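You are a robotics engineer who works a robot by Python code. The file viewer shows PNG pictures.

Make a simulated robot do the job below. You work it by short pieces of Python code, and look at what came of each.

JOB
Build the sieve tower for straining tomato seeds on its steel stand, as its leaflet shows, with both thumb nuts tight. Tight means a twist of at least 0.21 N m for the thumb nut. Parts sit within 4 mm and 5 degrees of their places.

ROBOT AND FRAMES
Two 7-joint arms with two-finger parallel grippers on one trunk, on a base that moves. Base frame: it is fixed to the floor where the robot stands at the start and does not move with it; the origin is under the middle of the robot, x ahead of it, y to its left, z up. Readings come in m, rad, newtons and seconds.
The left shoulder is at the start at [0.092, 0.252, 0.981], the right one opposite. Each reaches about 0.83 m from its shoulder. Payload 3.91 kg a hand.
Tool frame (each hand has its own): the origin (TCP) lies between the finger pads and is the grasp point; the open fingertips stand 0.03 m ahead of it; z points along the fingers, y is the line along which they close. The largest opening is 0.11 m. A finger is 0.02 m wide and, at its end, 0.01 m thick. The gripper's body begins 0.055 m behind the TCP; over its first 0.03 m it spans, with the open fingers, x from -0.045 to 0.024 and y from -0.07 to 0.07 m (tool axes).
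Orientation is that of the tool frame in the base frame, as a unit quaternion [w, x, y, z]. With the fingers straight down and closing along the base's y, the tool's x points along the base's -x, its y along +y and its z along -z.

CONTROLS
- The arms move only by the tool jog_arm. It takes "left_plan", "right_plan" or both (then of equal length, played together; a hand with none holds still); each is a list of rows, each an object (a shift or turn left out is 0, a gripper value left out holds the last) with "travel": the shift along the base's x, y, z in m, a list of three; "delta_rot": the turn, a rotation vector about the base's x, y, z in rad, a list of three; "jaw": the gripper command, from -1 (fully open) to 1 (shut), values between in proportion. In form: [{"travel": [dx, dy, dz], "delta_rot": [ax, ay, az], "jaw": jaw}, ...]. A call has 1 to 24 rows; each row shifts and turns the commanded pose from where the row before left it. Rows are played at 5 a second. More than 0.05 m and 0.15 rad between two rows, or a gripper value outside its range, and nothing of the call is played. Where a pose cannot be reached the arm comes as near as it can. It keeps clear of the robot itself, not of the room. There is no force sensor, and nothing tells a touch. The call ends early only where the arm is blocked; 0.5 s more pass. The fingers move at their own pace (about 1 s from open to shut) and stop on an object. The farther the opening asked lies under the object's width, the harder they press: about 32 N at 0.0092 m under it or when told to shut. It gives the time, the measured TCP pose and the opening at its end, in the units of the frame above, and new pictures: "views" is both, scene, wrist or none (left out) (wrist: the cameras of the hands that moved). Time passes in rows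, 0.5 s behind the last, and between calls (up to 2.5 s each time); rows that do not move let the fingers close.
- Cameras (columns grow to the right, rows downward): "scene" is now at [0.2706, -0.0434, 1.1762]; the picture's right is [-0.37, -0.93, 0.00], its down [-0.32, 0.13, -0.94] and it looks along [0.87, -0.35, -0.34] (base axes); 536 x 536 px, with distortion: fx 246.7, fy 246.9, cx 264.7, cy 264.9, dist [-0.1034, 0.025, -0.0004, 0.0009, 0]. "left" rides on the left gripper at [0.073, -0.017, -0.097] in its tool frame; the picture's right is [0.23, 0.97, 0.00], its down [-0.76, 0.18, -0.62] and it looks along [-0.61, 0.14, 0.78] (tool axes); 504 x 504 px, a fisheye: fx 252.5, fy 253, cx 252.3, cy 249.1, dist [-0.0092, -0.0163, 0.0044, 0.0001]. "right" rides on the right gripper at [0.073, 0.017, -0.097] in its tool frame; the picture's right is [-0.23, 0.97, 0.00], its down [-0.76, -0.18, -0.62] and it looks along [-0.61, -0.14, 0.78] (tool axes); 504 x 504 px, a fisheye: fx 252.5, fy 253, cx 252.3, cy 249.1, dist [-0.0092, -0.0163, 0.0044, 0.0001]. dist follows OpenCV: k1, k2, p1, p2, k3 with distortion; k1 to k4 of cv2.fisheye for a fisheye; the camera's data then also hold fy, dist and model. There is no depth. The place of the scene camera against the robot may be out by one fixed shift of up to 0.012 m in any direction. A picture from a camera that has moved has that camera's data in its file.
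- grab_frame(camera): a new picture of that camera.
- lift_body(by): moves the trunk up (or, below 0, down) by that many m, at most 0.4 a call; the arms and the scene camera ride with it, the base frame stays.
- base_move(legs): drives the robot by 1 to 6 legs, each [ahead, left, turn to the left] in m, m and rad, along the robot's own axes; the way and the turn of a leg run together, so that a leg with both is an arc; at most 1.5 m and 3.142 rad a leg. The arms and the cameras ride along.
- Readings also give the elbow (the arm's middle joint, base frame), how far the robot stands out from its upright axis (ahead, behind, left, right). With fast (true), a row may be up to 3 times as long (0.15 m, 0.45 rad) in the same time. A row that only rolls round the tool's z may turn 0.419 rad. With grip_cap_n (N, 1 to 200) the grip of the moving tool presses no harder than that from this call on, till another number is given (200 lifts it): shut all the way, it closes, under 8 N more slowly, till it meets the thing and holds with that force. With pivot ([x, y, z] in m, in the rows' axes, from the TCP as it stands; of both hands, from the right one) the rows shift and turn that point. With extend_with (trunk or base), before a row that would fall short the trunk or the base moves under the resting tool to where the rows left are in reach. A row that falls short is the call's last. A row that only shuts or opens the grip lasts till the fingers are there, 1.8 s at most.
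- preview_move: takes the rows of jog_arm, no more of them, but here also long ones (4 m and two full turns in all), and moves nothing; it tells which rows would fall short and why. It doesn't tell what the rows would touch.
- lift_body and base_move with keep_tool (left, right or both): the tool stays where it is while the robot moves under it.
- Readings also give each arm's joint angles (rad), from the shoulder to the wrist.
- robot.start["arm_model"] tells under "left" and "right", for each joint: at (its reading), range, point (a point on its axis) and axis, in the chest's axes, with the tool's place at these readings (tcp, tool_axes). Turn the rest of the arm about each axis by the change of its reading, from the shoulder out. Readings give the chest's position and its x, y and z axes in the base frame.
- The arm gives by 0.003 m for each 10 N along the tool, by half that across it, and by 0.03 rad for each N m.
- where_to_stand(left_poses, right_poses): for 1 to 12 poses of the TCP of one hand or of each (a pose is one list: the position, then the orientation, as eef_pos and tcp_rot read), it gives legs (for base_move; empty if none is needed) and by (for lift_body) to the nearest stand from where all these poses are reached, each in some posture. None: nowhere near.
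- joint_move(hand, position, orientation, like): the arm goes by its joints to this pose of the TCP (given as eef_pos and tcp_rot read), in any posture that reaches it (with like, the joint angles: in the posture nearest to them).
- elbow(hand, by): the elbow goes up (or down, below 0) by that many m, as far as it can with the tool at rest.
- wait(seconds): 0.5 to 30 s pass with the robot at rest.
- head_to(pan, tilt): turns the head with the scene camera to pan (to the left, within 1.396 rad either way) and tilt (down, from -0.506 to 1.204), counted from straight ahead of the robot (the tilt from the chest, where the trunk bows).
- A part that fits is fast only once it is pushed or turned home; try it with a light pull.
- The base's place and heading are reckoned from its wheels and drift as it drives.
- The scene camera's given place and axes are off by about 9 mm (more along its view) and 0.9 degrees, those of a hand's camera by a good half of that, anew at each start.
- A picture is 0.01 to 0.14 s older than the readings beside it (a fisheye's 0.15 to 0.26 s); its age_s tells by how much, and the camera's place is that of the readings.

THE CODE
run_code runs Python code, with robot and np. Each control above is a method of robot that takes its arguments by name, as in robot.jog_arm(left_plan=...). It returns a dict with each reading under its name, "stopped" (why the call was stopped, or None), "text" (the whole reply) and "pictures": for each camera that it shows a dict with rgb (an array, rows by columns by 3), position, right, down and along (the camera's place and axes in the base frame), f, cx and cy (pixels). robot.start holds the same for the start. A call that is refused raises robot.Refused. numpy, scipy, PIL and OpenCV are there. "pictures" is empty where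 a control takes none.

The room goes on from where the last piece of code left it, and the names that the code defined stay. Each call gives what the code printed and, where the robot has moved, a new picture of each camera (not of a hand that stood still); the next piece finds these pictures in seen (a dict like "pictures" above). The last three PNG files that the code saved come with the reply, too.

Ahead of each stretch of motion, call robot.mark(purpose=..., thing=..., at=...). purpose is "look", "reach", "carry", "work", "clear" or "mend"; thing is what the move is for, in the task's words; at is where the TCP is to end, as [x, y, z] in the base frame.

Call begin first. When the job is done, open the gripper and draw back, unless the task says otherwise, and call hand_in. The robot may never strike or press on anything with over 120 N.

Request:
begin()

```text
The code runs in /workdir/runs/start0.
t: 0.0
left_eef_pos: [0.4332, -0.0024, 1.1647]
left_tcp_rot: [-0.001, 0.0, 1.0, 0.001]
left_grip_width: 0.11
left_joint angles: [2.948, 0.087, -1.403, 1.171, -0.925, 2.011, -1.841]
left_elbow: [0.3343, 0.2508, 1.2096]
right_eef_pos: [0.2901, -0.3842, 1.13]
right_tcp_rot: [0.0, 0.0, 1.0, 0.001]
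right_grip_width: 0.11
right_joint angles: [1.007, 2.211, 0.365, 1.932, 2.48, -1.944, 0.545]
right_elbow: [0.0437, -0.512, 1.1847]
trunk travel left (down, up): [-0.239, 0.275]
robot x, y, heading: [-0.0021, -0.0003, 0.002]
stands out: [0.478, 0.322, 0.323, 0.593]
chest position: [0.0765, 0.0011, 0.9923]
chest axes: [[0.8009, 0.0, -0.5988], [0.0, 1.0, 0.0], [0.5988, 0.0, 0.8009]]
head pan, tilt: [-0.382, 0.351]
at 0 s; pictures: scene, right, left
```

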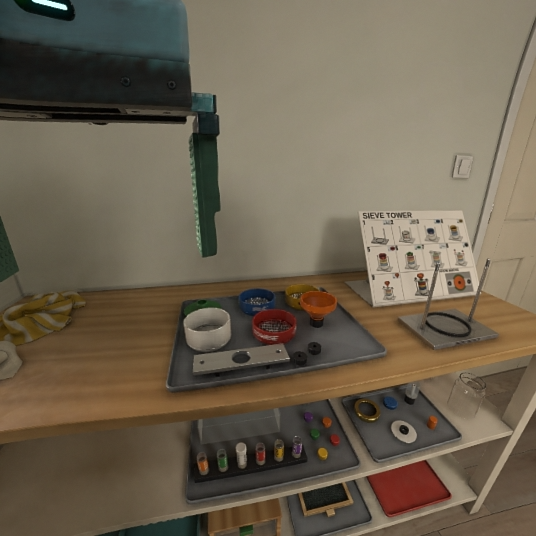

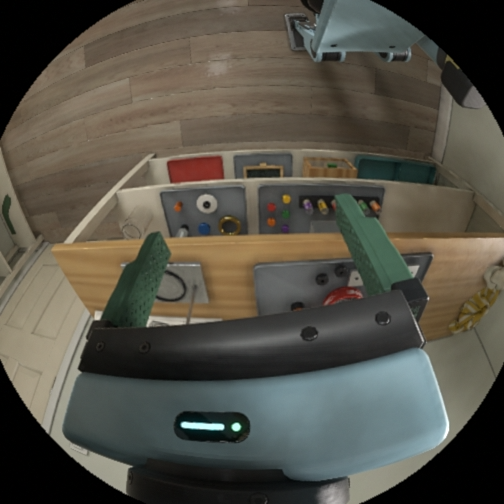

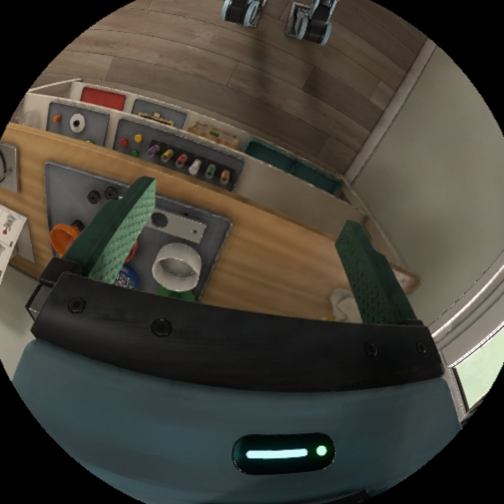

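```python
from PIL import Image
import json
S=robot.start
print(S.keys())
for k,v in S['pictures'].items():
    print(k,{a:(b if a!='rgb' else b.shape) for a,b in v.items()})
print(S['arm_model'])
print(S['text'])
def crop(p,box,name,s=4):
    im=Image.fromarray(p['rgb'] if isinstance(p,dict) else p).crop(box)
    im=im.resize((int(im.width*s),int(im.height*s)),Image.LANCZOS); im.save(name)
crop(S['pictures']['scene'],(340,190,510,360),'a.png',6)
crop(S['pictures']['scene'],(150,260,400,400),'b.png',5)
```

```text
dict_keys(['stopped', 'text', 't', 'left_eef_pos', 'left_tcp_rot', 'left_grip_width', 'left_joint angles', 'left_elbow', 'right_eef_pos', 'right_tcp_rot', 'right_grip_width', 'right_joint angles', 'right_elbow', 'trunk travel left (down, up)', 'robot x, y, heading', 'stands out', 'chest position', 'chest axes', 'head pan, tilt', 'pictures', 'arm_model'])
scene {'position': array([ 0.2706, -0.0434,  1.1762]), 'right': array([-0.3725, -0.928 ,  0.    ]), 'down': array([-0.3182,  0.1277, -0.9394]), 'along': array([ 0.8718, -0.3499, -0.3429]), 'f': 246.7, 'cx': 264.7, 'cy': 264.9, 'fy': 246.9, 'dist': array([-0.1034,  0.025 , -0.0004,  0.0009,  0.    ]), 'model': 'radial', 'age_s': 0.054, 'rgb': (536, 536, 3)}
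right {'position': array([ 0.2164, -0.3694,  1.2263]), 'right': array([ 2.289e-01,  9.735e-01, -8.000e-04]), 'down': array([ 0.7602, -0.1782,  0.6246]), 'along': array([ 0.608 , -0.1435, -0.7809]), 'f': 252.5, 'cx': 252.3, 'cy': 249.1, 'fy': 253.0, 'dist': array([-0.0092, -0.0163,  0.0044,  0.0001]), 'model': 'fisheye', 'age_s': 0.197, 'rgb': (504, 504, 3)}
left {'position': array([ 0.359 , -0.02  ,  1.2641]), 'right': array([-0.228 ,  0.9737, -0.002 ]), 'down': array([0.7605, 0.1793, 0.6241]), 'along': array([ 0.608 ,  0.1408, -0.7813]), 'f': 252.5, 'cx': 252.3, 'cy': 249.1, 'fy': 253.0, 'dist': array([-0.0092, -0.0163,  0.0044,  0.0001]), 'model': 'fisheye', 'age_s': 0.226, 'rgb': (504, 504, 3)}
{'left': {'at': [2.94699, 0.08692, -1.40394, 1.17146, -0.92502, 2.00992, -1.84202], 'range': [[-1.15192, 2.96706], [-0.40143, 2.56563], [-2.56563, 2.56563], [0.03491, 2.51327], [-2.86234, 2.86234], [-2.00713, 2.00713], [-3.00197, 3.00197]], 'point': [[0.02, 0.182, 0.0], [0.02, 0.252, 0.0], [0.0392, 0.2607, 0.0976], [0.0797, 0.2514, 0.3288], [0.0808, 0.1796, 0.4023], [0.0683, -0.0024, 0.504], [0.1013, -0.0024, 0.46]], 'axis': [[0.0, -1.0, 0.0], [-0.9811, 0.0, 0.1933], [-0.1926, -0.0868, -0.9774], [0.9703, -0.1654, -0.1765], [0.0599, 0.8714, -0.4869], [0.7711, 0.2694, 0.577], [-0.5993, 0.0007, 0.8006]], 'slides': [False, False, False, False, False, False, False], 'tcp': [0.1822, -0.0025, 0.3519], 'tool_axes': [[-0.8006, -0.0016, -0.5993], [-0.0009, 1.0, -0.0015], [0.5993, -0.0007, -0.8006]]}, 'right': {'at': [1.0074, 2.2122, 0.36442, 1.93121, 2.47976, -1.9436, 0.54402], 'range': [[-1.15192, 2.96706], [-0.40143, 2.56563], [-2.56563, 2.56563], [0.03491, 2.51327], [-2.86234, 2.86234], [-2.00713, 2.00713], [-3.00197, 3.00197]], 'point': [[0.02, -0.182, 0.0], [0.02, -0.252, 0.0], [-0.0305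, -0.332, 0.0319], [-0.1406, -0.5123, 0.1346], [-0.1109, -0.4851, 0.2292], [-0.0233, -0.3844, 0.3898], [0.0097, -0.3844, 0.3458]], 'axis': [[0.0, -1.0, 0.0], [-0.534, 0.0, -0.8455], [-0.5059, -0.8013, 0.3195], [-0.8233, 0.559, 0.0985], [0.4194, 0.4821, 0.7692], [0.4144, -0.8555, 0.3103], [0.5994, 0.0001, -0.8004]], 'slides': [False, False, False, False, False, False, False], 'tcp': [0.0906, -0.3844, 0.2378], 'tool_axes': [[-0.8004, -0.0002, -0.5994], [-0.0002, 1.0, -0.0001], [0.5994, 0.0001, -0.8004]]}}
t: 0.0
left_eef_pos: [0.4332, -0.0024, 1.1647]
left_tcp_rot: [-0.001, 0.0, 1.0, 0.001]
left_grip_width: 0.11
left_joint angles: [2.948, 0.087, -1.403, 1.171, -0.925, 2.011, -1.841]
left_elbow: [0.3343, 0.2508, 1.2096]
right_eef_pos: [0.2901, -0.3842, 1.13]
right_tcp_rot: [0.0, 0.0, 1.0, 0.001]
right_grip_width: 0.11
right_joint angles: [1.007, 2.211, 0.365, 1.932, 2.48, -1.944, 0.545]
right_elbow: [0.0437, -0.512, 1.1847]
trunk travel left (down, up): [-0.239, 0.275]
robot x, y, heading: [-0.0021, -0.0003, 0.002]
stands out: [0.478, 0.322, 0.323, 0.593]
chest position: [0.0765, 0.0011, 0.9923]
chest axes: [[0.8009, 0.0, -0.5988], [0.0, 1.0, 0.0], [0.5988, 0.0, 0.8009]]
head pan, tilt: [-0.382, 0.351]
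at 0 s; pictures: a.png, b.png
```

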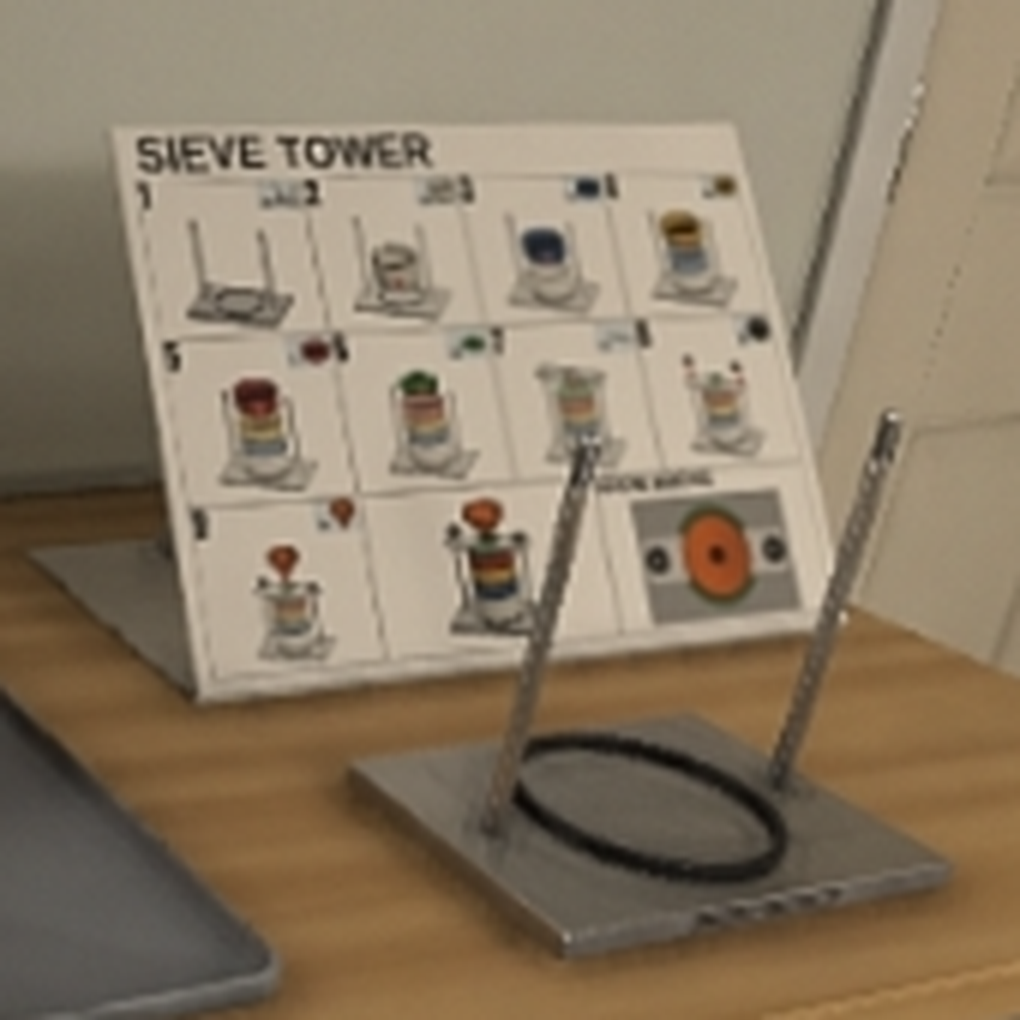

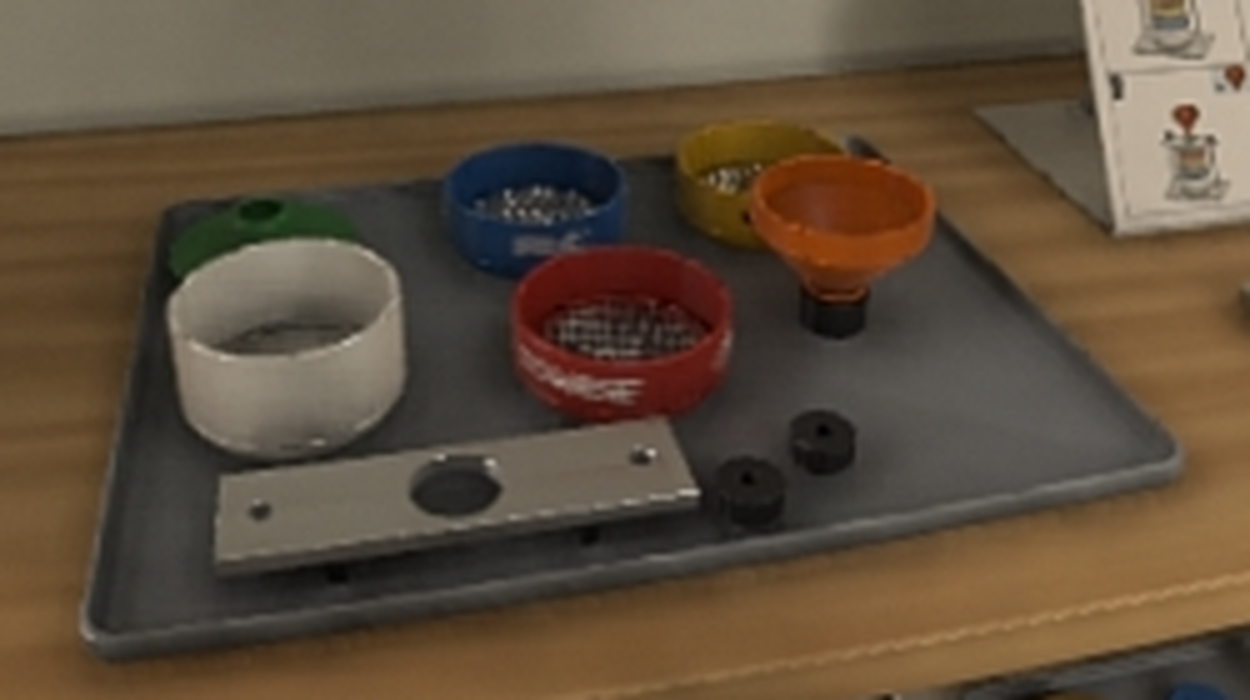

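```python
import cv2
from scipy.spatial.transform import Rotation as R
from scipy.optimize import least_squares
np.set_printoptions(precision=4,suppress=True,linewidth=150)
def KM(p): return np.array([[p['f'],0,p['cx']],[0,p['fy'],p['cy']],[0,0,1.]])
def CR(p):
    M=np.array([p['right'],p['down'],p['along']]).T
    u,_,vt=np.linalg.svd(M); return u@vt
def ray(p,uv):
    uv=np.array(uv,float).reshape(-1,1,2)
    if p['model']=='fisheye':
        x=(uv[:,0,0]-p['cx'])/p['f']; y=(uv[:,0,1]-p['cy'])/p['fy']; td=np.hypot(x,y); t=td.copy(); k=p['dist']
        for _ in range(20):
            t=td/(1+k[0]*t**2+k[1]*t**4+k[2]*t**6+k[3]*t**8)
        s=np.sin(t)/np.maximum(td,1e-9)
        d=np.stack([x*s,y*s,np.cos(t)],1)
    else:
        n=cv2.undistortPointsIter(uv,KM(p),np.array(p['dist']),None,None,(3,100,1e-9))[:,0]
        d=np.c_[n,np.ones(len(n))]; d/=np.linalg.norm(d,axis=1)[:,None]
    return d@CR(p).T
def proj(p,P):
    P=np.array(P,float).reshape(-1,3); c=(P-p['position'])@CR(p)
    if p['model']=='fisheye':
        r=np.hypot(c[:,0],c[:,1]); t=np.arctan2(r,c[:,2]); k=p['dist']
        td=t*(1+k[0]*t**2+k[1]*t**4+k[2]*t**6+k[3]*t**8); s=td/np.maximum(r,1e-9)
        return np.c_[p['cx']+p['f']*c[:,0]*s,p['cy']+p['fy']*c[:,1]*s]
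    return cv2.projectPoints(c,np.zeros(3),np.zeros(3),KM(p),np.array(p['dist']))[0][:,0]
def onz(p,uv,z):
    d=ray(p,uv); o=np.array(p['position']); return o+d*((z-o[2])/d[:,2])[:,None]
def tri(obs):
    A=np.zeros((3,3));b=np.zeros(3)
    for p,uv in obs:
        d=ray(p,uv)[0]; M=np.eye(3)-np.outer(d,d); A+=M; b+=M@p['position']
    X=np.linalg.solve(A,b)
    return X,[ (proj(p,X)[0]-uv).round(1) for p,uv in obs]
P0=S['pictures']
crop(P0['left'],(0,130,250,320),'a.png',5)
crop(P0['right'],(100,230,450,340),'b.png',4)
```

```text
at 0 s; pictures: a.png, b.png
```

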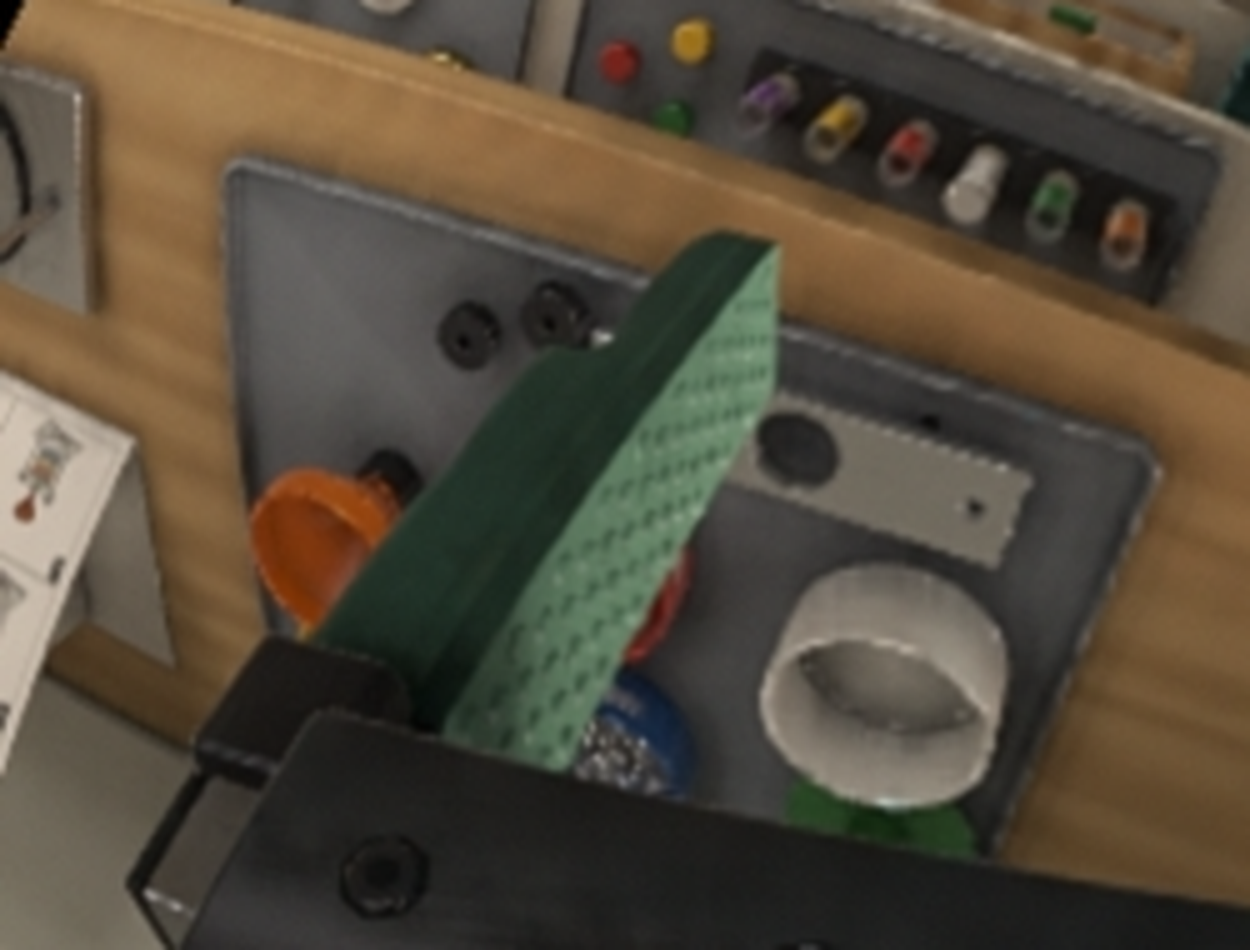

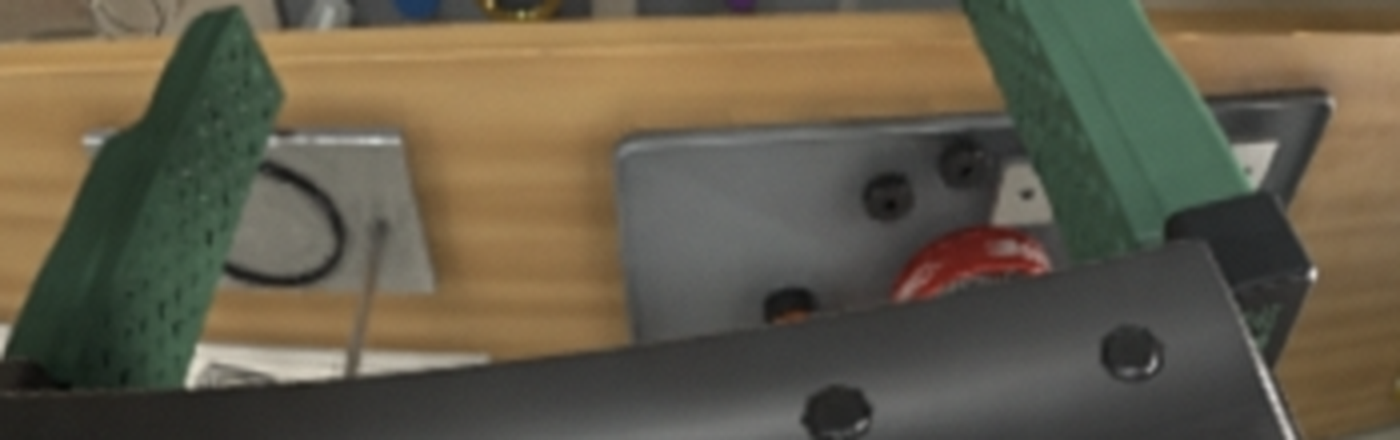

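```python
def c2(x,y,x0,y0,s): return np.array([x0+x/s-0.5,y0+y/s-0.5])
sc=lambda x,y:(P0['scene'],c2(x,y,150,260,5))
sa=lambda x,y:(P0['scene'],c2(x,y,340,190,6))
lf=lambda x,y:(P0['left'],c2(x,y,0,130,5))
rt=lambda x,y:(P0['right'],c2(x,y,100,230,4))
print('nutA',tri([sc(822,430),lf(466,341),rt(890,204)]))
print('nutB',tri([sc(747,479),lf(549,321),rt(961,168)]))
print('barL',tri([sc(260,510),lf(975,508),rt(1247,170)]))
print('barR',tri([sc(643,456),rt(1026,193)]))
print('tray FR',tri([sc(1178,455),lf(230,168),rt(620,145)]))
print('tray FL',tri([sc(88,636),lf(1158,455),rt(1330,98)]))
print('rod L base',tri([sa(490,830),lf(50,203),rt(381,226)]))
print('stand FL',tri([sa(566,938),lf(80,88),rt(400,140)]))
print('stand BL',tri([sa(350,767),lf(88,312),rt(434,290)]))
```

```text
nutA (array([ 0.6342, -0.3073,  0.838 ]), [array([ 1.5, -2.7]), array([1.3, 1.2]), array([ 0.1, -2.8])])
nutB (array([ 0.6214, -0.2644,  0.8341]), [array([ 2. , -2.2]), array([1.4, 1.6]), array([ 0.2, -2.5])])
barL (array([ 0.6728, -0.0708,  0.8383]), [array([ 0.2, -2.4]), array([0.2, 0.6]), array([-0.1, -2.2])])
barR (array([ 0.6521, -0.2256,  0.8354]), [array([-0.6, -2.4]), array([-0.3, -2.1])])
tray FR (array([ 0.5635, -0.4464,  0.8312]), [array([ 2.2, -2.6]), array([2. , 0.9]), array([ 0.1, -2. ])])
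tray FL (array([ 0.643 , -0.0012,  0.8225]), [array([ 0.1, -1.5]), array([-0.8,  1.4]), array([ 0.2, -2.3])])
rod L base (array([ 0.5826, -0.5888,  0.8412]), [array([ 2.5, -3.5]), array([2.3, 0.8]), array([ 0. , -2.7])])
stand FL (array([ 0.5238, -0.554 ,  0.838 ]), [array([ 2.5, -3.3]), array([1.5, 1.9]), array([ 0.3, -3.8])])
stand BL (array([ 0.6487, -0.582 ,  0.8351]), [array([ 1.8, -3.1]), array([1.8, 0.6]), array([-0. , -2.5])])
at 0 s; pictures: none, as the robot has not moved
```

```python
p=P0['scene']
def oz(o,z): return onz(o[0],o[1],z)[0]
th=-0.177; U=np.array([np.cos(th),np.sin(th),0]); V=np.array([-np.sin(th),np.cos(th),0])
def uv(P): return np.array([P@U,P@V,P[2]])
for n,o,z in [('pan L',sc(168,310),0.875),('pan R',sc(403,290),0.875),('red L',sc(512,305),0.855),('red R',sc(733,305),0.855),('blue L',sc(445,185),.855),('blue R',sc(628,185),.855),('yel',sc(760,158),.855),('lid',sc(260,210),.85),('fun',sc(832,325),.825),
   ('rodL',sa(490,830),.835),('rodR',sa(778,785),.835),('stFL',sa(566,938),.835),('stFR',sa(950,868),.835),('stBL',sa(350,767),.835),('stBR',sa(688,714),.835),('leafL',sa(197,700),.822),('leafR',sa(842,632),.822),('edge',sc(700,660),.82),('edge',sc(1240,562),.82)]:
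    print(n,oz(o,z),uv(oz(o,z)))
for b,t in [(sa(490,830),sa(590,440)),(sa(778,785),sa(892,412))]:
    B=oz(b,.835); d=ray(p,t[1])[0]; k=np.linalg.norm((B-p['position'])[:2])/np.linalg.norm(d[:2]); print(p['position']+d*k)
```

```text
pan L [ 0.7652 -0.0474  0.875 ] [0.7616 0.088  0.875 ]
pan R [ 0.7442 -0.1493  0.875 ] [ 0.7589 -0.0159  0.875 ]
red L [ 0.7441 -0.2009  0.855 ] [ 0.7679 -0.0668  0.855 ]
red R [ 0.705  -0.2975  0.855 ] [ 0.7464 -0.1687  0.855 ]
blue L [ 0.8739 -0.206   0.855 ] [ 0.8965 -0.0489  0.855 ]
blue R [ 0.8357 -0.3018  0.855 ] [ 0.8758 -0.1499  0.855 ]
yel [ 0.8378 -0.388   0.855 ] [ 0.8931 -0.2344  0.855 ]
lid [ 0.8916 -0.1046  0.85  ] [0.8961 0.0541 0.85  ]
fun [ 0.7102 -0.3585  0.825 ] [ 0.7623 -0.2279  0.825 ]
rodL [ 0.5805 -0.5788  0.835 ] [ 0.6733 -0.4675  0.835 ]
rodR [ 0.5485 -0.7286  0.835 ] [ 0.6682 -0.6207  0.835 ]
stFL [ 0.5211 -0.5424  0.835 ] [ 0.6084 -0.4422  0.835 ]
stFR [ 0.4814 -0.7286  0.835 ] [ 0.6022 -0.6325  0.835 ]
stBL [ 0.6396 -0.5648  0.835 ] [ 0.729  -0.4434  0.835 ]
stBR [ 0.6045 -0.7545  0.835 ] [ 0.7279 -0.6363  0.835 ]
leafL [ 0.7289 -0.5652  0.822 ] [ 0.817  -0.4281  0.822 ]
leafR [ 0.6362 -0.9585  0.822 ] [ 0.795  -0.8315  0.822 ]
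edge [ 0.5533 -0.2041  0.82  ] [ 0.5806 -0.1035  0.82  ]
edge [ 0.5097 -0.4205  0.82  ] [ 0.5757 -0.3242  0.82  ]
[ 0.5811 -0.5784  1.003 ]
[ 0.5511 -0.7276  1.0049]
at 0 s; pictures: none, as the robot has not moved
```

```python
crop(P0['left'],(190,0,370,70),'a.png',6)
crop(P0['right'],(260,0,504,120),'b.png',5)
for z in (0.0,0.1,0.2):
    print(z,onz(P0['left'],[(243,27),(310,43),(290,37)],z),onz(P0['right'],[(290,52),(330,62),(400,62)],z))
def Rtool(yaw):
    return R.from_euler('z',yaw)*R.from_quat([0,1,0,0])
def q_of(r):
    x,y,z,w=r.as_quat(); return [w,x,y,z]
def r_of(q): return R.from_quat([q[1],q[2],q[3],q[0]])
def pose(P,yaw): return list(map(float,P))+q_of(Rtool(yaw))
st=np.array([0.565,-0.654])
L=[pose([0.755,-0.098,0.88],-0.5),pose([0.89,-0.105,0.86],-0.5),pose([0.89,-0.105,0.98],-0.5),pose([0.838,-0.388,0.86],-0.8),pose([*st,0.89],-1.24),pose([*st,1.10],-1.24)]
print(robot.where_to_stand(left_poses=L))
print(robot.where_to_stand(right_poses=L))
```

```text
0.0 [[ 0.0966 -0.1274  0.    ]
 [ 0.0936  0.1899  0.    ]
 [ 0.0937  0.0928  0.    ]] [[ 0.1124 -0.1726  0.    ]
 [ 0.183   0.0042  0.    ]
 [ 0.1813  0.3923  0.    ]]
0.1 [[ 0.1173 -0.1189  0.1   ]
 [ 0.1146  0.1733  0.1   ]
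 [ 0.1147  0.0839  0.1   ]] [[ 0.1209 -0.1887  0.1   ]
 [ 0.1857 -0.0262  0.1   ]
 [ 0.1842  0.3302  0.1   ]]
0.2 [[ 0.1381 -0.1104  0.2   ]
 [ 0.1356  0.1567  0.2   ]
 [ 0.1357  0.075   0.2   ]] [[ 0.1294 -0.2047  0.2   ]
 [ 0.1885 -0.0567  0.2   ]
 [ 0.1871  0.268   0.2   ]]
{'stopped': None, 'text': 'legs: [[0.225, -0.375, 0.0], [0.0, 0.0, -0.524]]\nby: 0.1', 'legs': [[0.225, -0.375, 0.0], [0.0, 0.0, -0.524]], 'by': 0.1, 'pictures': {}}
{'stopped': None, 'text': 'legs: [[0.3, 0.0, 0.0], [0.0, 0.0, 0.262]]\nby: 0.1', 'legs': [[0.3, 0.0, 0.0], [0.0, 0.0, 0.262]], 'by': 0.1, 'pictures': {}}
at 0 s; pictures: scene, a.png, b.png
```

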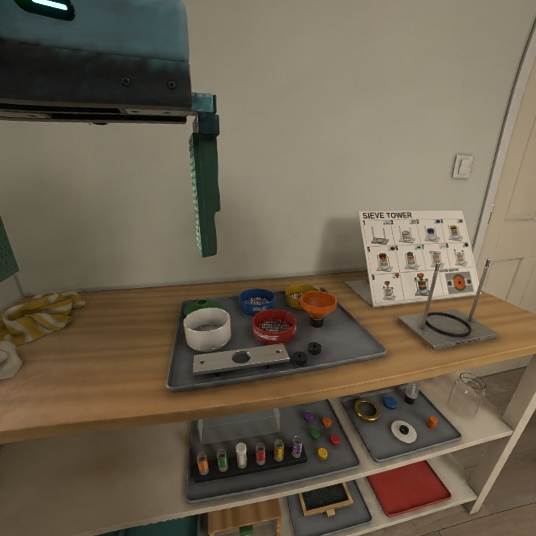

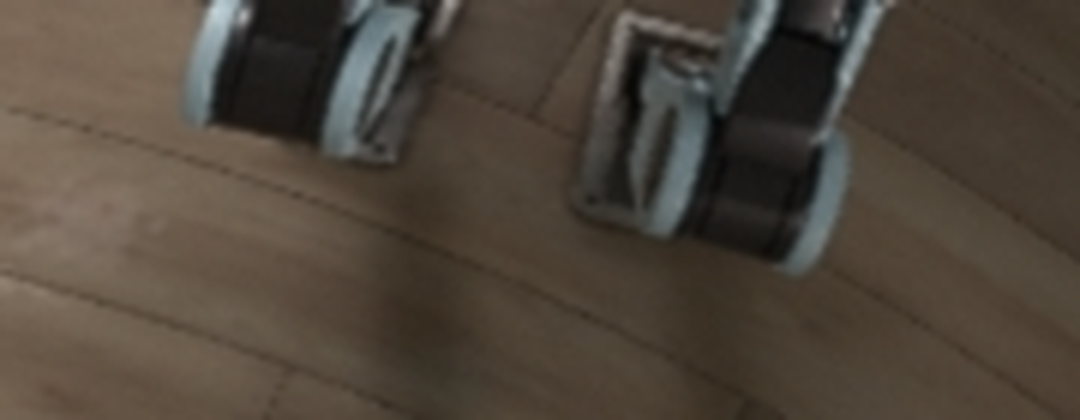

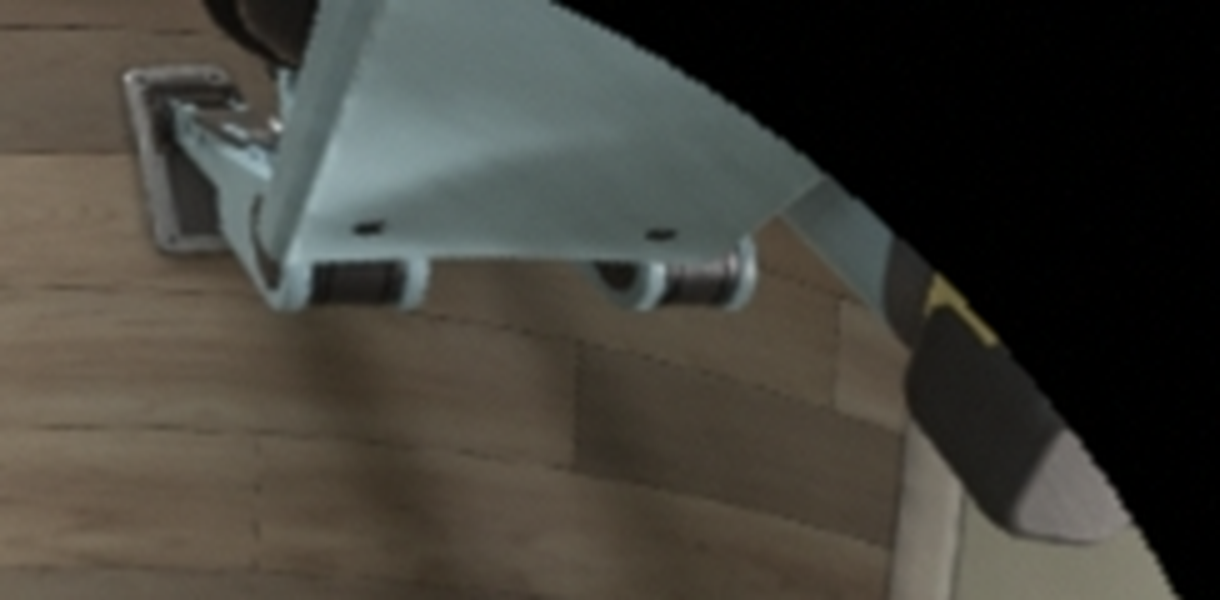

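```python
print(tri([(P0['left'],c2(275,135,190,0,6)),(P0['right'],c2(355,305,260,0,5))]))
print(tri([(P0['left'],c2(730,255,190,0,6)),(P0['right'],c2(700,305,260,0,5))]))
AM=S['arm_model']
def fk(side,q,chest_p,chest_R):
    m=AM[side]; Rm=np.eye(3); t=np.zeros(3); pts=[]
    for i in range(7):
        a=np.array(m['axis'][i]); a=a/np.linalg.norm(a); c=np.array(m['point'][i])
        pts.append(chest_p+chest_R@(Rm@c+t))
        Ri=R.from_rotvec(a*(q[i]-m['at'][i])).as_matrix()
        t=Rm@(c-Ri@c)+t; Rm=Rm@Ri
    return chest_p+chest_R@(Rm@np.array(m['tcp'])+t), chest_R@Rm@np.array(m['tool_axes']).T, np.array(pts)
cp=np.array(S['chest position']); cR=np.array(S['chest axes']).T
for s in ('left','right'):
    print(fk(s,S[s+'_joint angles'],cp,cR))
# shelf front edges
print(tri([(P0['scene'],(452,506)),(P0['right'],(168,158))]))
crop(P0['scene'],(150,360,536,536),'a.png',3)
crop(P0['right'],(40,140,460,260),'b.png',3)
```

```text
(array([ 0.1816, -0.1209,  0.4328]), [array([-1.8,  2.1]), array([ 0.8, -2.6])])
(array([0.1855, 0.1173, 0.444 ]), [array([-0.7,  0.8]), array([ 0.3, -0.9])])
(array([ 0.4328, -0.0012,  1.1657]), array([[-1.0001, -0.0024,  0.0013],
       [-0.0024,  1.    , -0.0007],
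       [-0.0013, -0.0007, -1.0001]]), array([[ 0.0925,  0.1831,  0.9803],
       [ 0.0925,  0.2531,  0.9803],
       [ 0.1663,  0.2618,  1.0471],
       [ 0.337 ,  0.2525,  1.2082],
       [ 0.3818,  0.1808,  1.2665],
       [ 0.4325, -0.0011,  1.3557],
       [ 0.4327, -0.0011,  1.3007]]))
(array([ 0.2914, -0.3832,  1.1282]), array([[-1.    , -0.0005, -0.0001],
       [-0.0005,  1.    ,  0.0006],
       [ 0.0001,  0.0005, -1.    ]]), array([[ 0.0925, -0.1809,  0.9803],
       [ 0.0925, -0.2509,  0.9803],
       [ 0.0712, -0.331 ,  1.036 ],
       [ 0.0447, -0.5114,  1.184 ],
       [ 0.1251, -0.4842,  1.242 ],
       [ 0.2913, -0.3833,  1.3182],
       [ 0.2914, -0.3833,  1.2632]]))
(array([ 0.4502, -0.8379,  0.0928]), [array([-3.2, -5.7]), array([-0.2, -3. ])])
at 0 s; pictures: a.png, b.png
```

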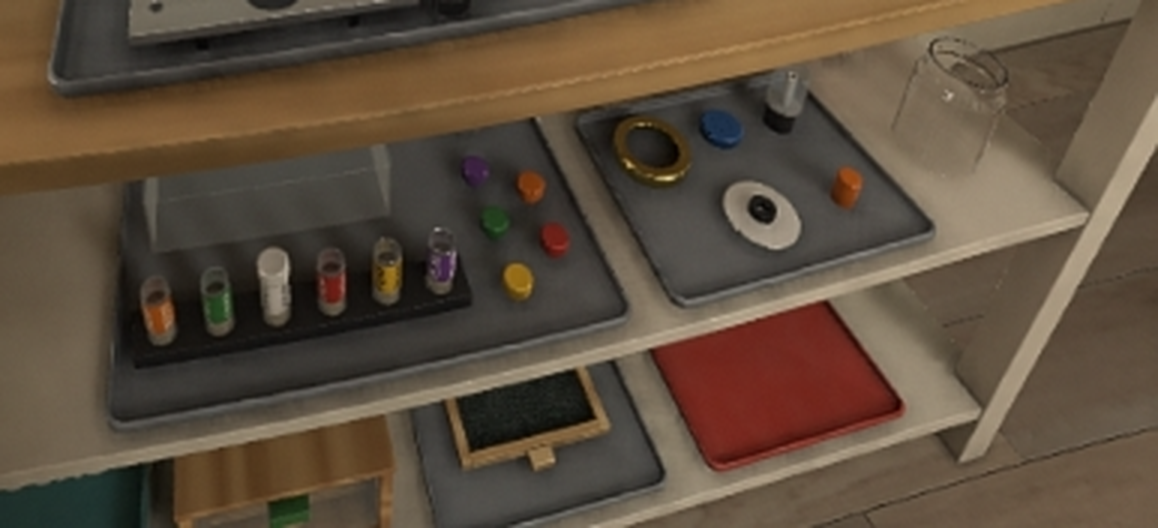

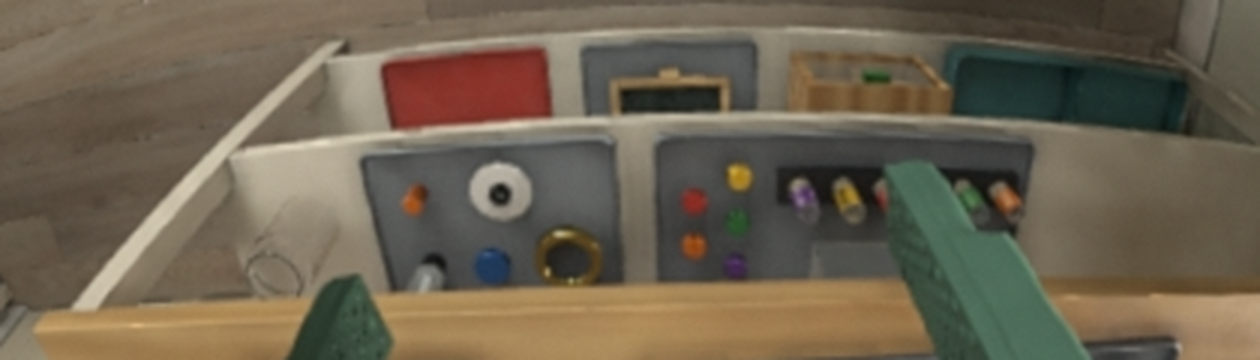

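```python
def short(r):
    for k in ('stopped','t','left_eef_pos','left_tcp_rot','left_grip_width','left_joint angles','left_elbow','right_eef_pos','robot x, y, heading','chest position'):
        if k in r: print(k,r[k])
robot.mark(purpose='reach',thing='place to stand before the tray and the steel stand',at=[0.56,-0.58,1.26])
r=robot.lift_body(by=0.1); print(r['text'])
cp=np.array(r['chest position']); cR=np.array(r['chest axes']).T
print(fk('left',r['left_joint angles'],cp,cR)[2])
last=r
```

```text
t: 1.8
left_eef_pos: [0.4319, -0.0024, 1.2646]
left_tcp_rot: [-0.001, -0.001, 1.0, 0.001]
left_grip_width: 0.11
left_joint angles: [2.876, 0.059, -1.473, 1.08, -0.913, 2.009, -1.929]
left_elbow: [0.3163, 0.2423, 1.3081]
right_eef_pos: [0.2914, -0.3845, 1.227]
right_tcp_rot: [-0.001, 0.0, 1.0, 0.002]
right_grip_width: 0.11
right_joint angles: [0.841, 2.231, 0.393, 1.883, 2.466, -1.929, 0.522]
right_elbow: [0.0373, -0.5061, 1.2886]
trunk travel left (down, up): [-0.339, 0.175]
robot x, y, heading: [-0.0021, -0.0003, 0.002]
stands out: [0.481, 0.308, 0.315, 0.588]
chest position: [0.0574, 0.0006, 1.0851]
chest axes: [[0.8537, 0.0001, -0.5208], [0.0, 1.0, 0.0001], [0.5208, -0.0001, 0.8537]]
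head pan, tilt: [-0.382, 0.351]
[[ 0.0745  0.1826  1.0747]
 [ 0.0745  0.2526  1.0747]
 [ 0.1469  0.2585  1.1432]
 [ 0.3151  0.2424  1.3063]
 [ 0.3661  0.1746  1.3643]
 [ 0.433  -0.0027  1.4523]
 [ 0.4329 -0.0025  1.3973]]
at 2 s; pictures: scene, right, left
```

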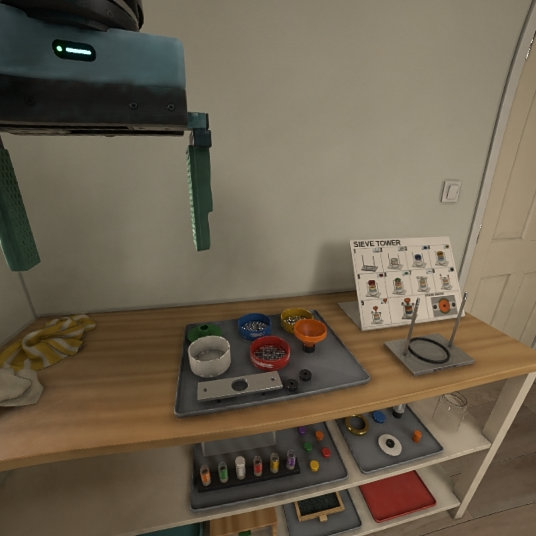

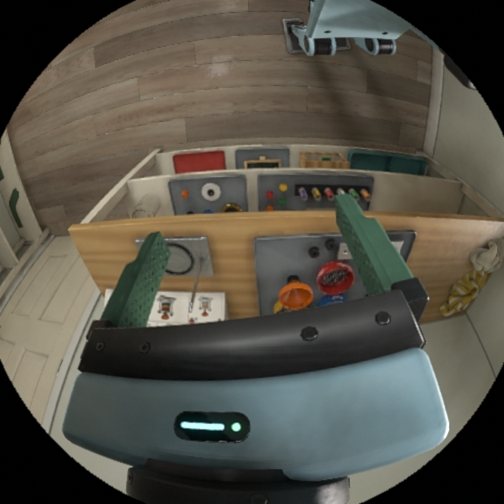

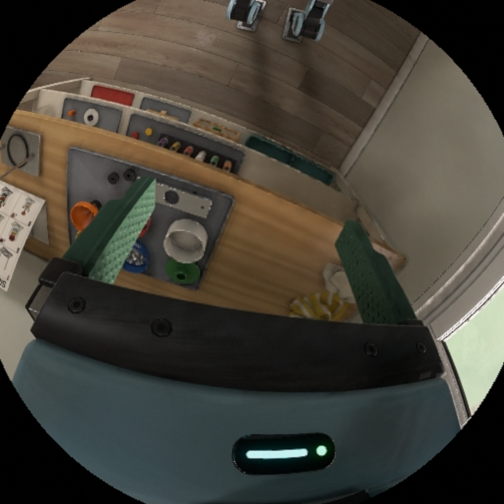

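```python
P1=dict(seen)
th_=-0.524
M=np.array([[np.sin(th_)/th_,-(1-np.cos(th_))/th_],[(1-np.cos(th_))/th_,np.sin(th_)/th_]])
al=np.linalg.solve(M,[0.192,-0.39]); print(al)
r=robot.base_move(legs=[[float(al[0]),float(al[1]),th_]]); print(r['text']); last=r
```

```text
[ 0.2898 -0.3307]
t: 5.7
left_eef_pos: [0.5659, -0.6125, 1.2653]
left_tcp_rot: [0.0, 0.26, 0.966, 0.001]
left_grip_width: 0.11
left_joint angles: [2.878, 0.059, -1.471, 1.079, -0.915, 2.011, -1.93]
left_elbow: [0.5862, -0.3379, 1.3083]
right_eef_pos: [0.2518, -0.8712, 1.2282]
right_tcp_rot: [0.0, 0.261, 0.965, 0.001]
right_grip_width: 0.11
right_joint angles: [0.843, 2.234, 0.394, 1.881, 2.468, -1.93, 0.52]
right_elbow: [-0.0292, -0.8524, 1.2898]
trunk travel left (down, up): [-0.34, 0.174]
robot x, y, heading: [0.1967, -0.3945, -0.523]
stands out: [0.481, 0.308, 0.315, 0.588]
chest position: [0.2428, -0.4222, 1.0869]
chest axes: [[0.7379, -0.4293, -0.5208], [0.5031, 0.8643, 0.0003], [0.45, -0.2622, 0.8537]]
head pan, tilt: [-0.382, 0.351]
at 6 s; pictures: scene, right, left
```

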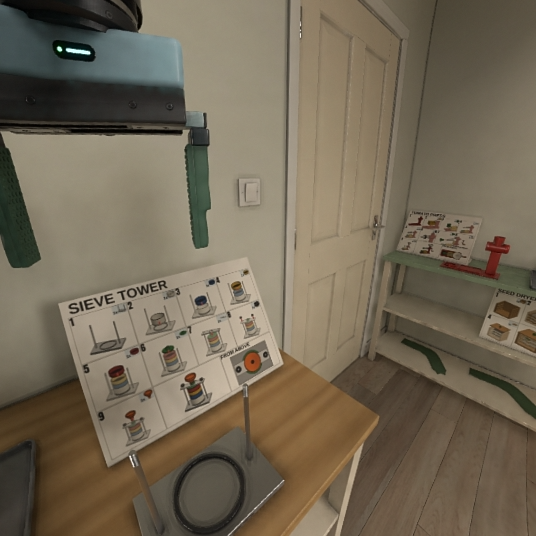

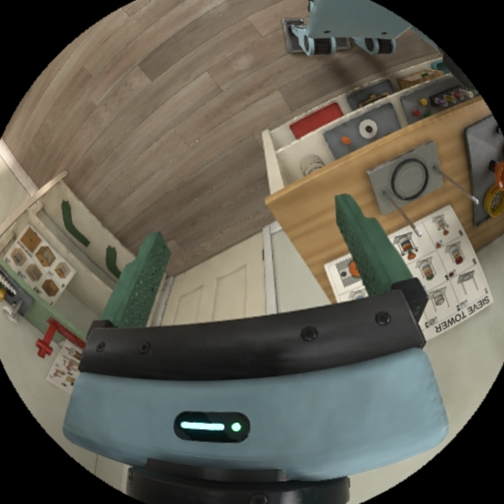

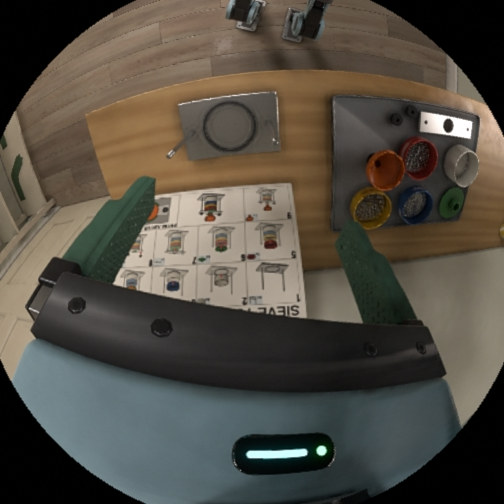

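```python
def avg(cam,n=6):
    ps=[robot.grab_frame(camera=cam)['pictures'][cam] for _ in range(n)]
    p=dict(ps[-1]); p['rgb']=np.mean([q['rgb'].astype(float) for q in ps],0).round().astype(np.uint8); return p
P2={c:avg(c) for c in ('scene','left','right')}; R2=last
def rect(p,corners,W,H,name):
    # corners in pixels TL,TR,BR,BL; planar rectify through rays
    d=ray(p,corners)@CR(p); n=(d[:,:2]/d[:,2:]).astype(np.float32)
    Hm=cv2.getPerspectiveTransform(np.float32([[0,0],[W,0],[W,H],[0,H]]),n)
    g=np.stack(np.meshgrid(np.arange(W),np.arange(H)),-1).reshape(-1,2)
    c=np.c_[g,np.ones(len(g))]@Hm.T; c=c/c[:,2:]
    m=proj(p,c@CR(p).T+p['position']).reshape(H,W,2).astype(np.float32)
    im=cv2.remap(p['rgb'],m[...,0],m[...,1],cv2.INTER_LANCZOS4); Image.fromarray(im).save(name)
rect(P2['scene'],[(58,303),(247,257),(283,363),(107,466)],1400,1000,'a.png')
crop(np.ascontiguousarray(P2['left']['rgb'][::-1,::-1]),(190,175,400,330),'b.png',7)
```

```text
at 6 s; pictures: a.png, b.png
```

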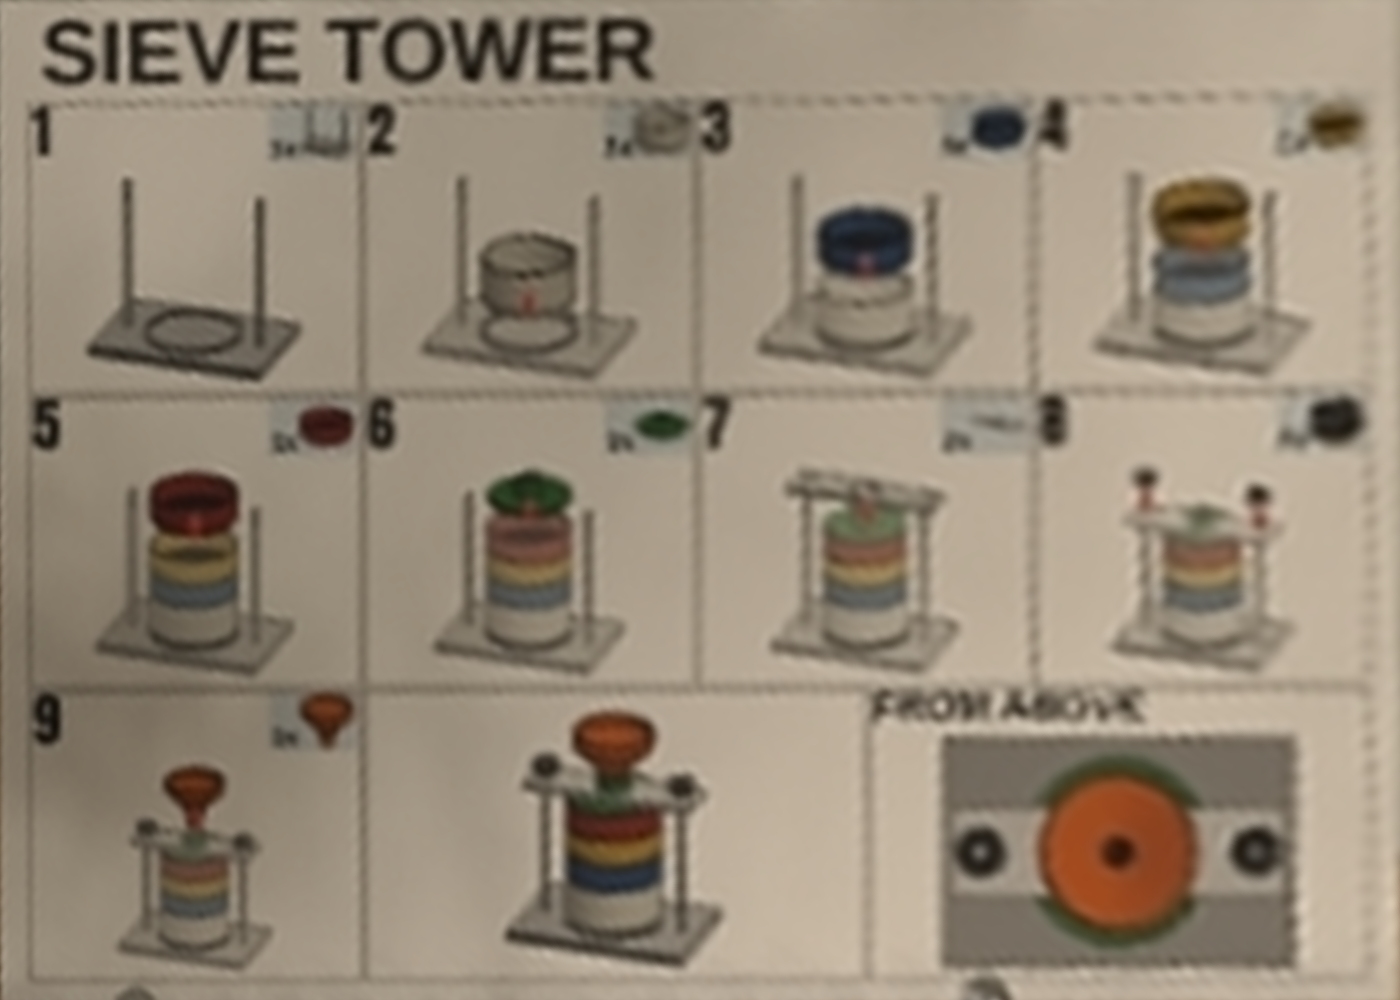

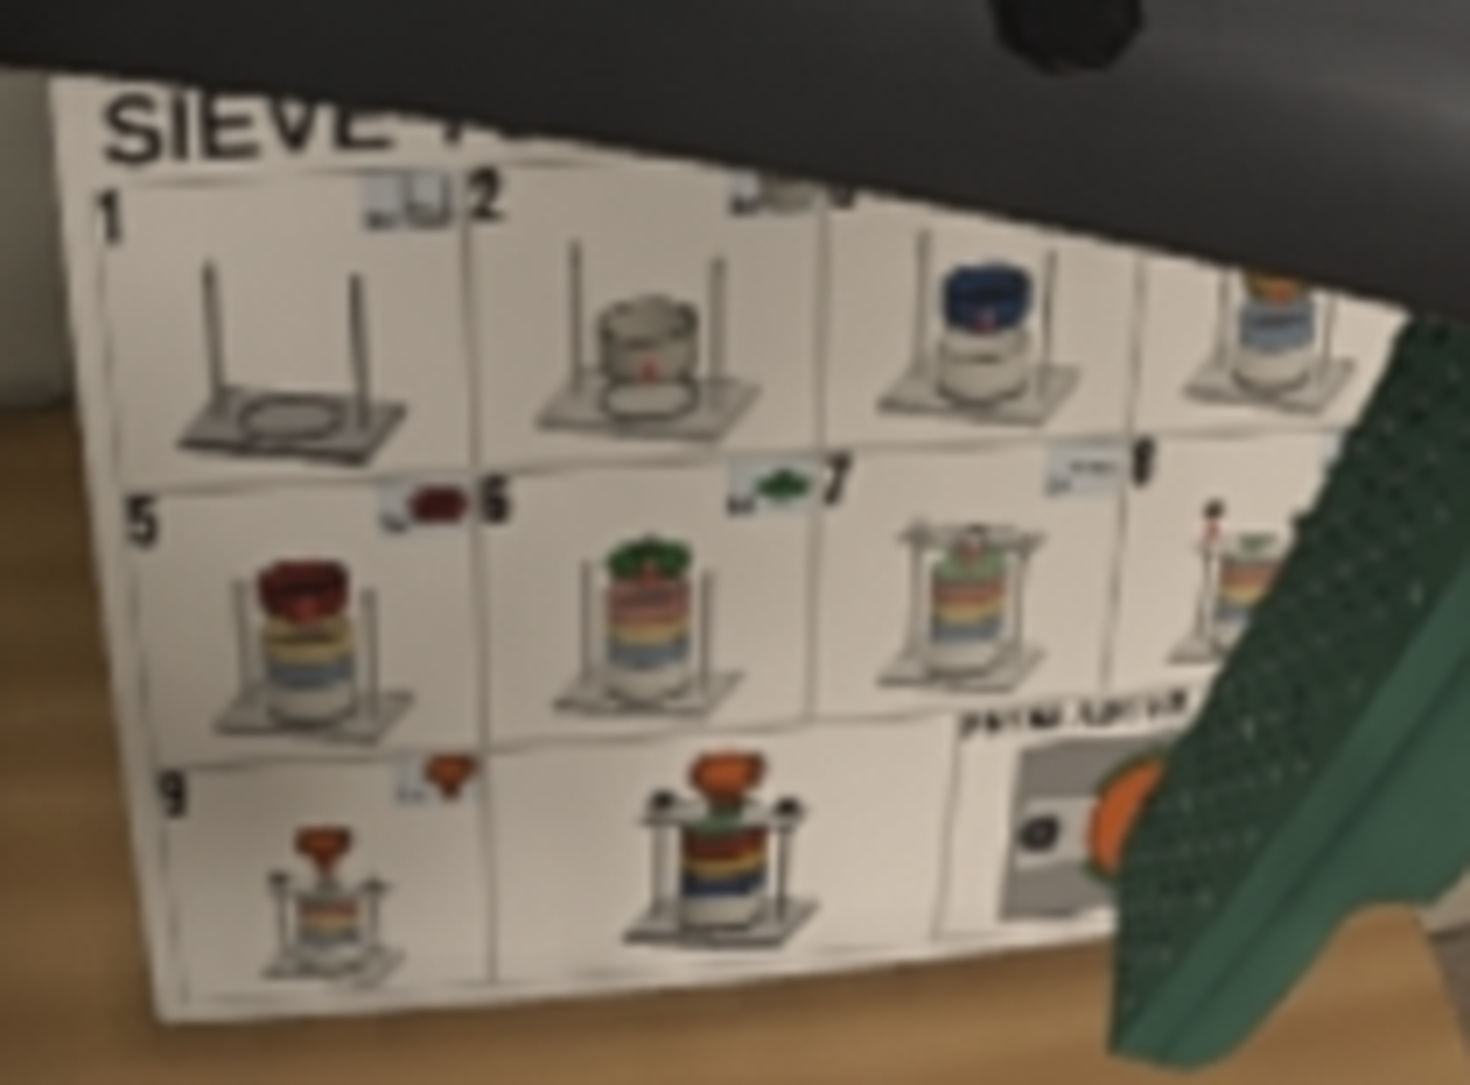

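```python
robot.mark(purpose='look',thing='steel stand and the tray of parts',at=[0.566,-0.6125,1.265])
r=robot.head_to(pan=0.55,tilt=0.95); last=r
P3={c:avg(c) for c in ('scene','left','right')}; R3=r
print({a:b for a,b in P3['scene'].items() if a!='rgb'})
from PIL import ImageDraw
def over(p,box,s,name,pts=(),lines=(),gamma=1.0):
    a=(255*(p['rgb']/255.)**gamma).astype(np.uint8)
    im=Image.fromarray(a).crop(box); im=im.resize((int(im.width*s),int(im.height*s)),Image.BICUBIC); d=ImageDraw.Draw(im)
    f=lambda P:(proj(p,P)+0.5-np.array(box[:2]))*s
    if len(pts):
        for x,y in f(pts): d.line([x-4,y,x+4,y],fill=(255,0,255)); d.line([x,y-4,x,y+4],fill=(255,0,255))
    for L in lines:
        for x,y in f(L): d.ellipse([x-1,y-1,x+1,y+1],fill=(0,255,255))
    im.save(name)
def T(r,side='left'): return np.array(r[side+'_eef_pos']), r_of(r[side+'_tcp_rot']).as_matrix()
t,Rt=T(r)
tips=np.array([[x,y,0.03] for x in(-.01,.01) for y in(-.065,-.055,.055,.065)])
over(P3['left'],(40,160,440,350),3.5,'a.png',pts=t+tips@Rt.T,gamma=0.6)
crop(P3['scene'],(0,0,536,536),'b.png',2.5)
print(Rt.T@(P3['left']['position']-t), Rt.T@CR(P3['left']))
```

```text
{'position': array([ 0.407 , -0.4966,  1.2385]), 'right': array([-0.3495, -0.937 ,  0.    ]), 'down': array([-0.6077,  0.2267, -0.7611]), 'along': array([ 0.7131, -0.266 , -0.6486]), 'f': 246.7, 'cx': 264.7, 'cy': 264.9, 'fy': 246.9, 'dist': array([-0.1034,  0.025 , -0.0004,  0.0009,  0.    ]), 'model': 'radial', 'age_s': 0.044}
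[ 0.0729 -0.0173 -0.0964] [[ 0.2279 -0.7607 -0.6077]
 [ 0.9737  0.1786  0.1416]
 [ 0.0008 -0.624   0.7814]]
at 7 s; pictures: scene, a.png, b.png
```

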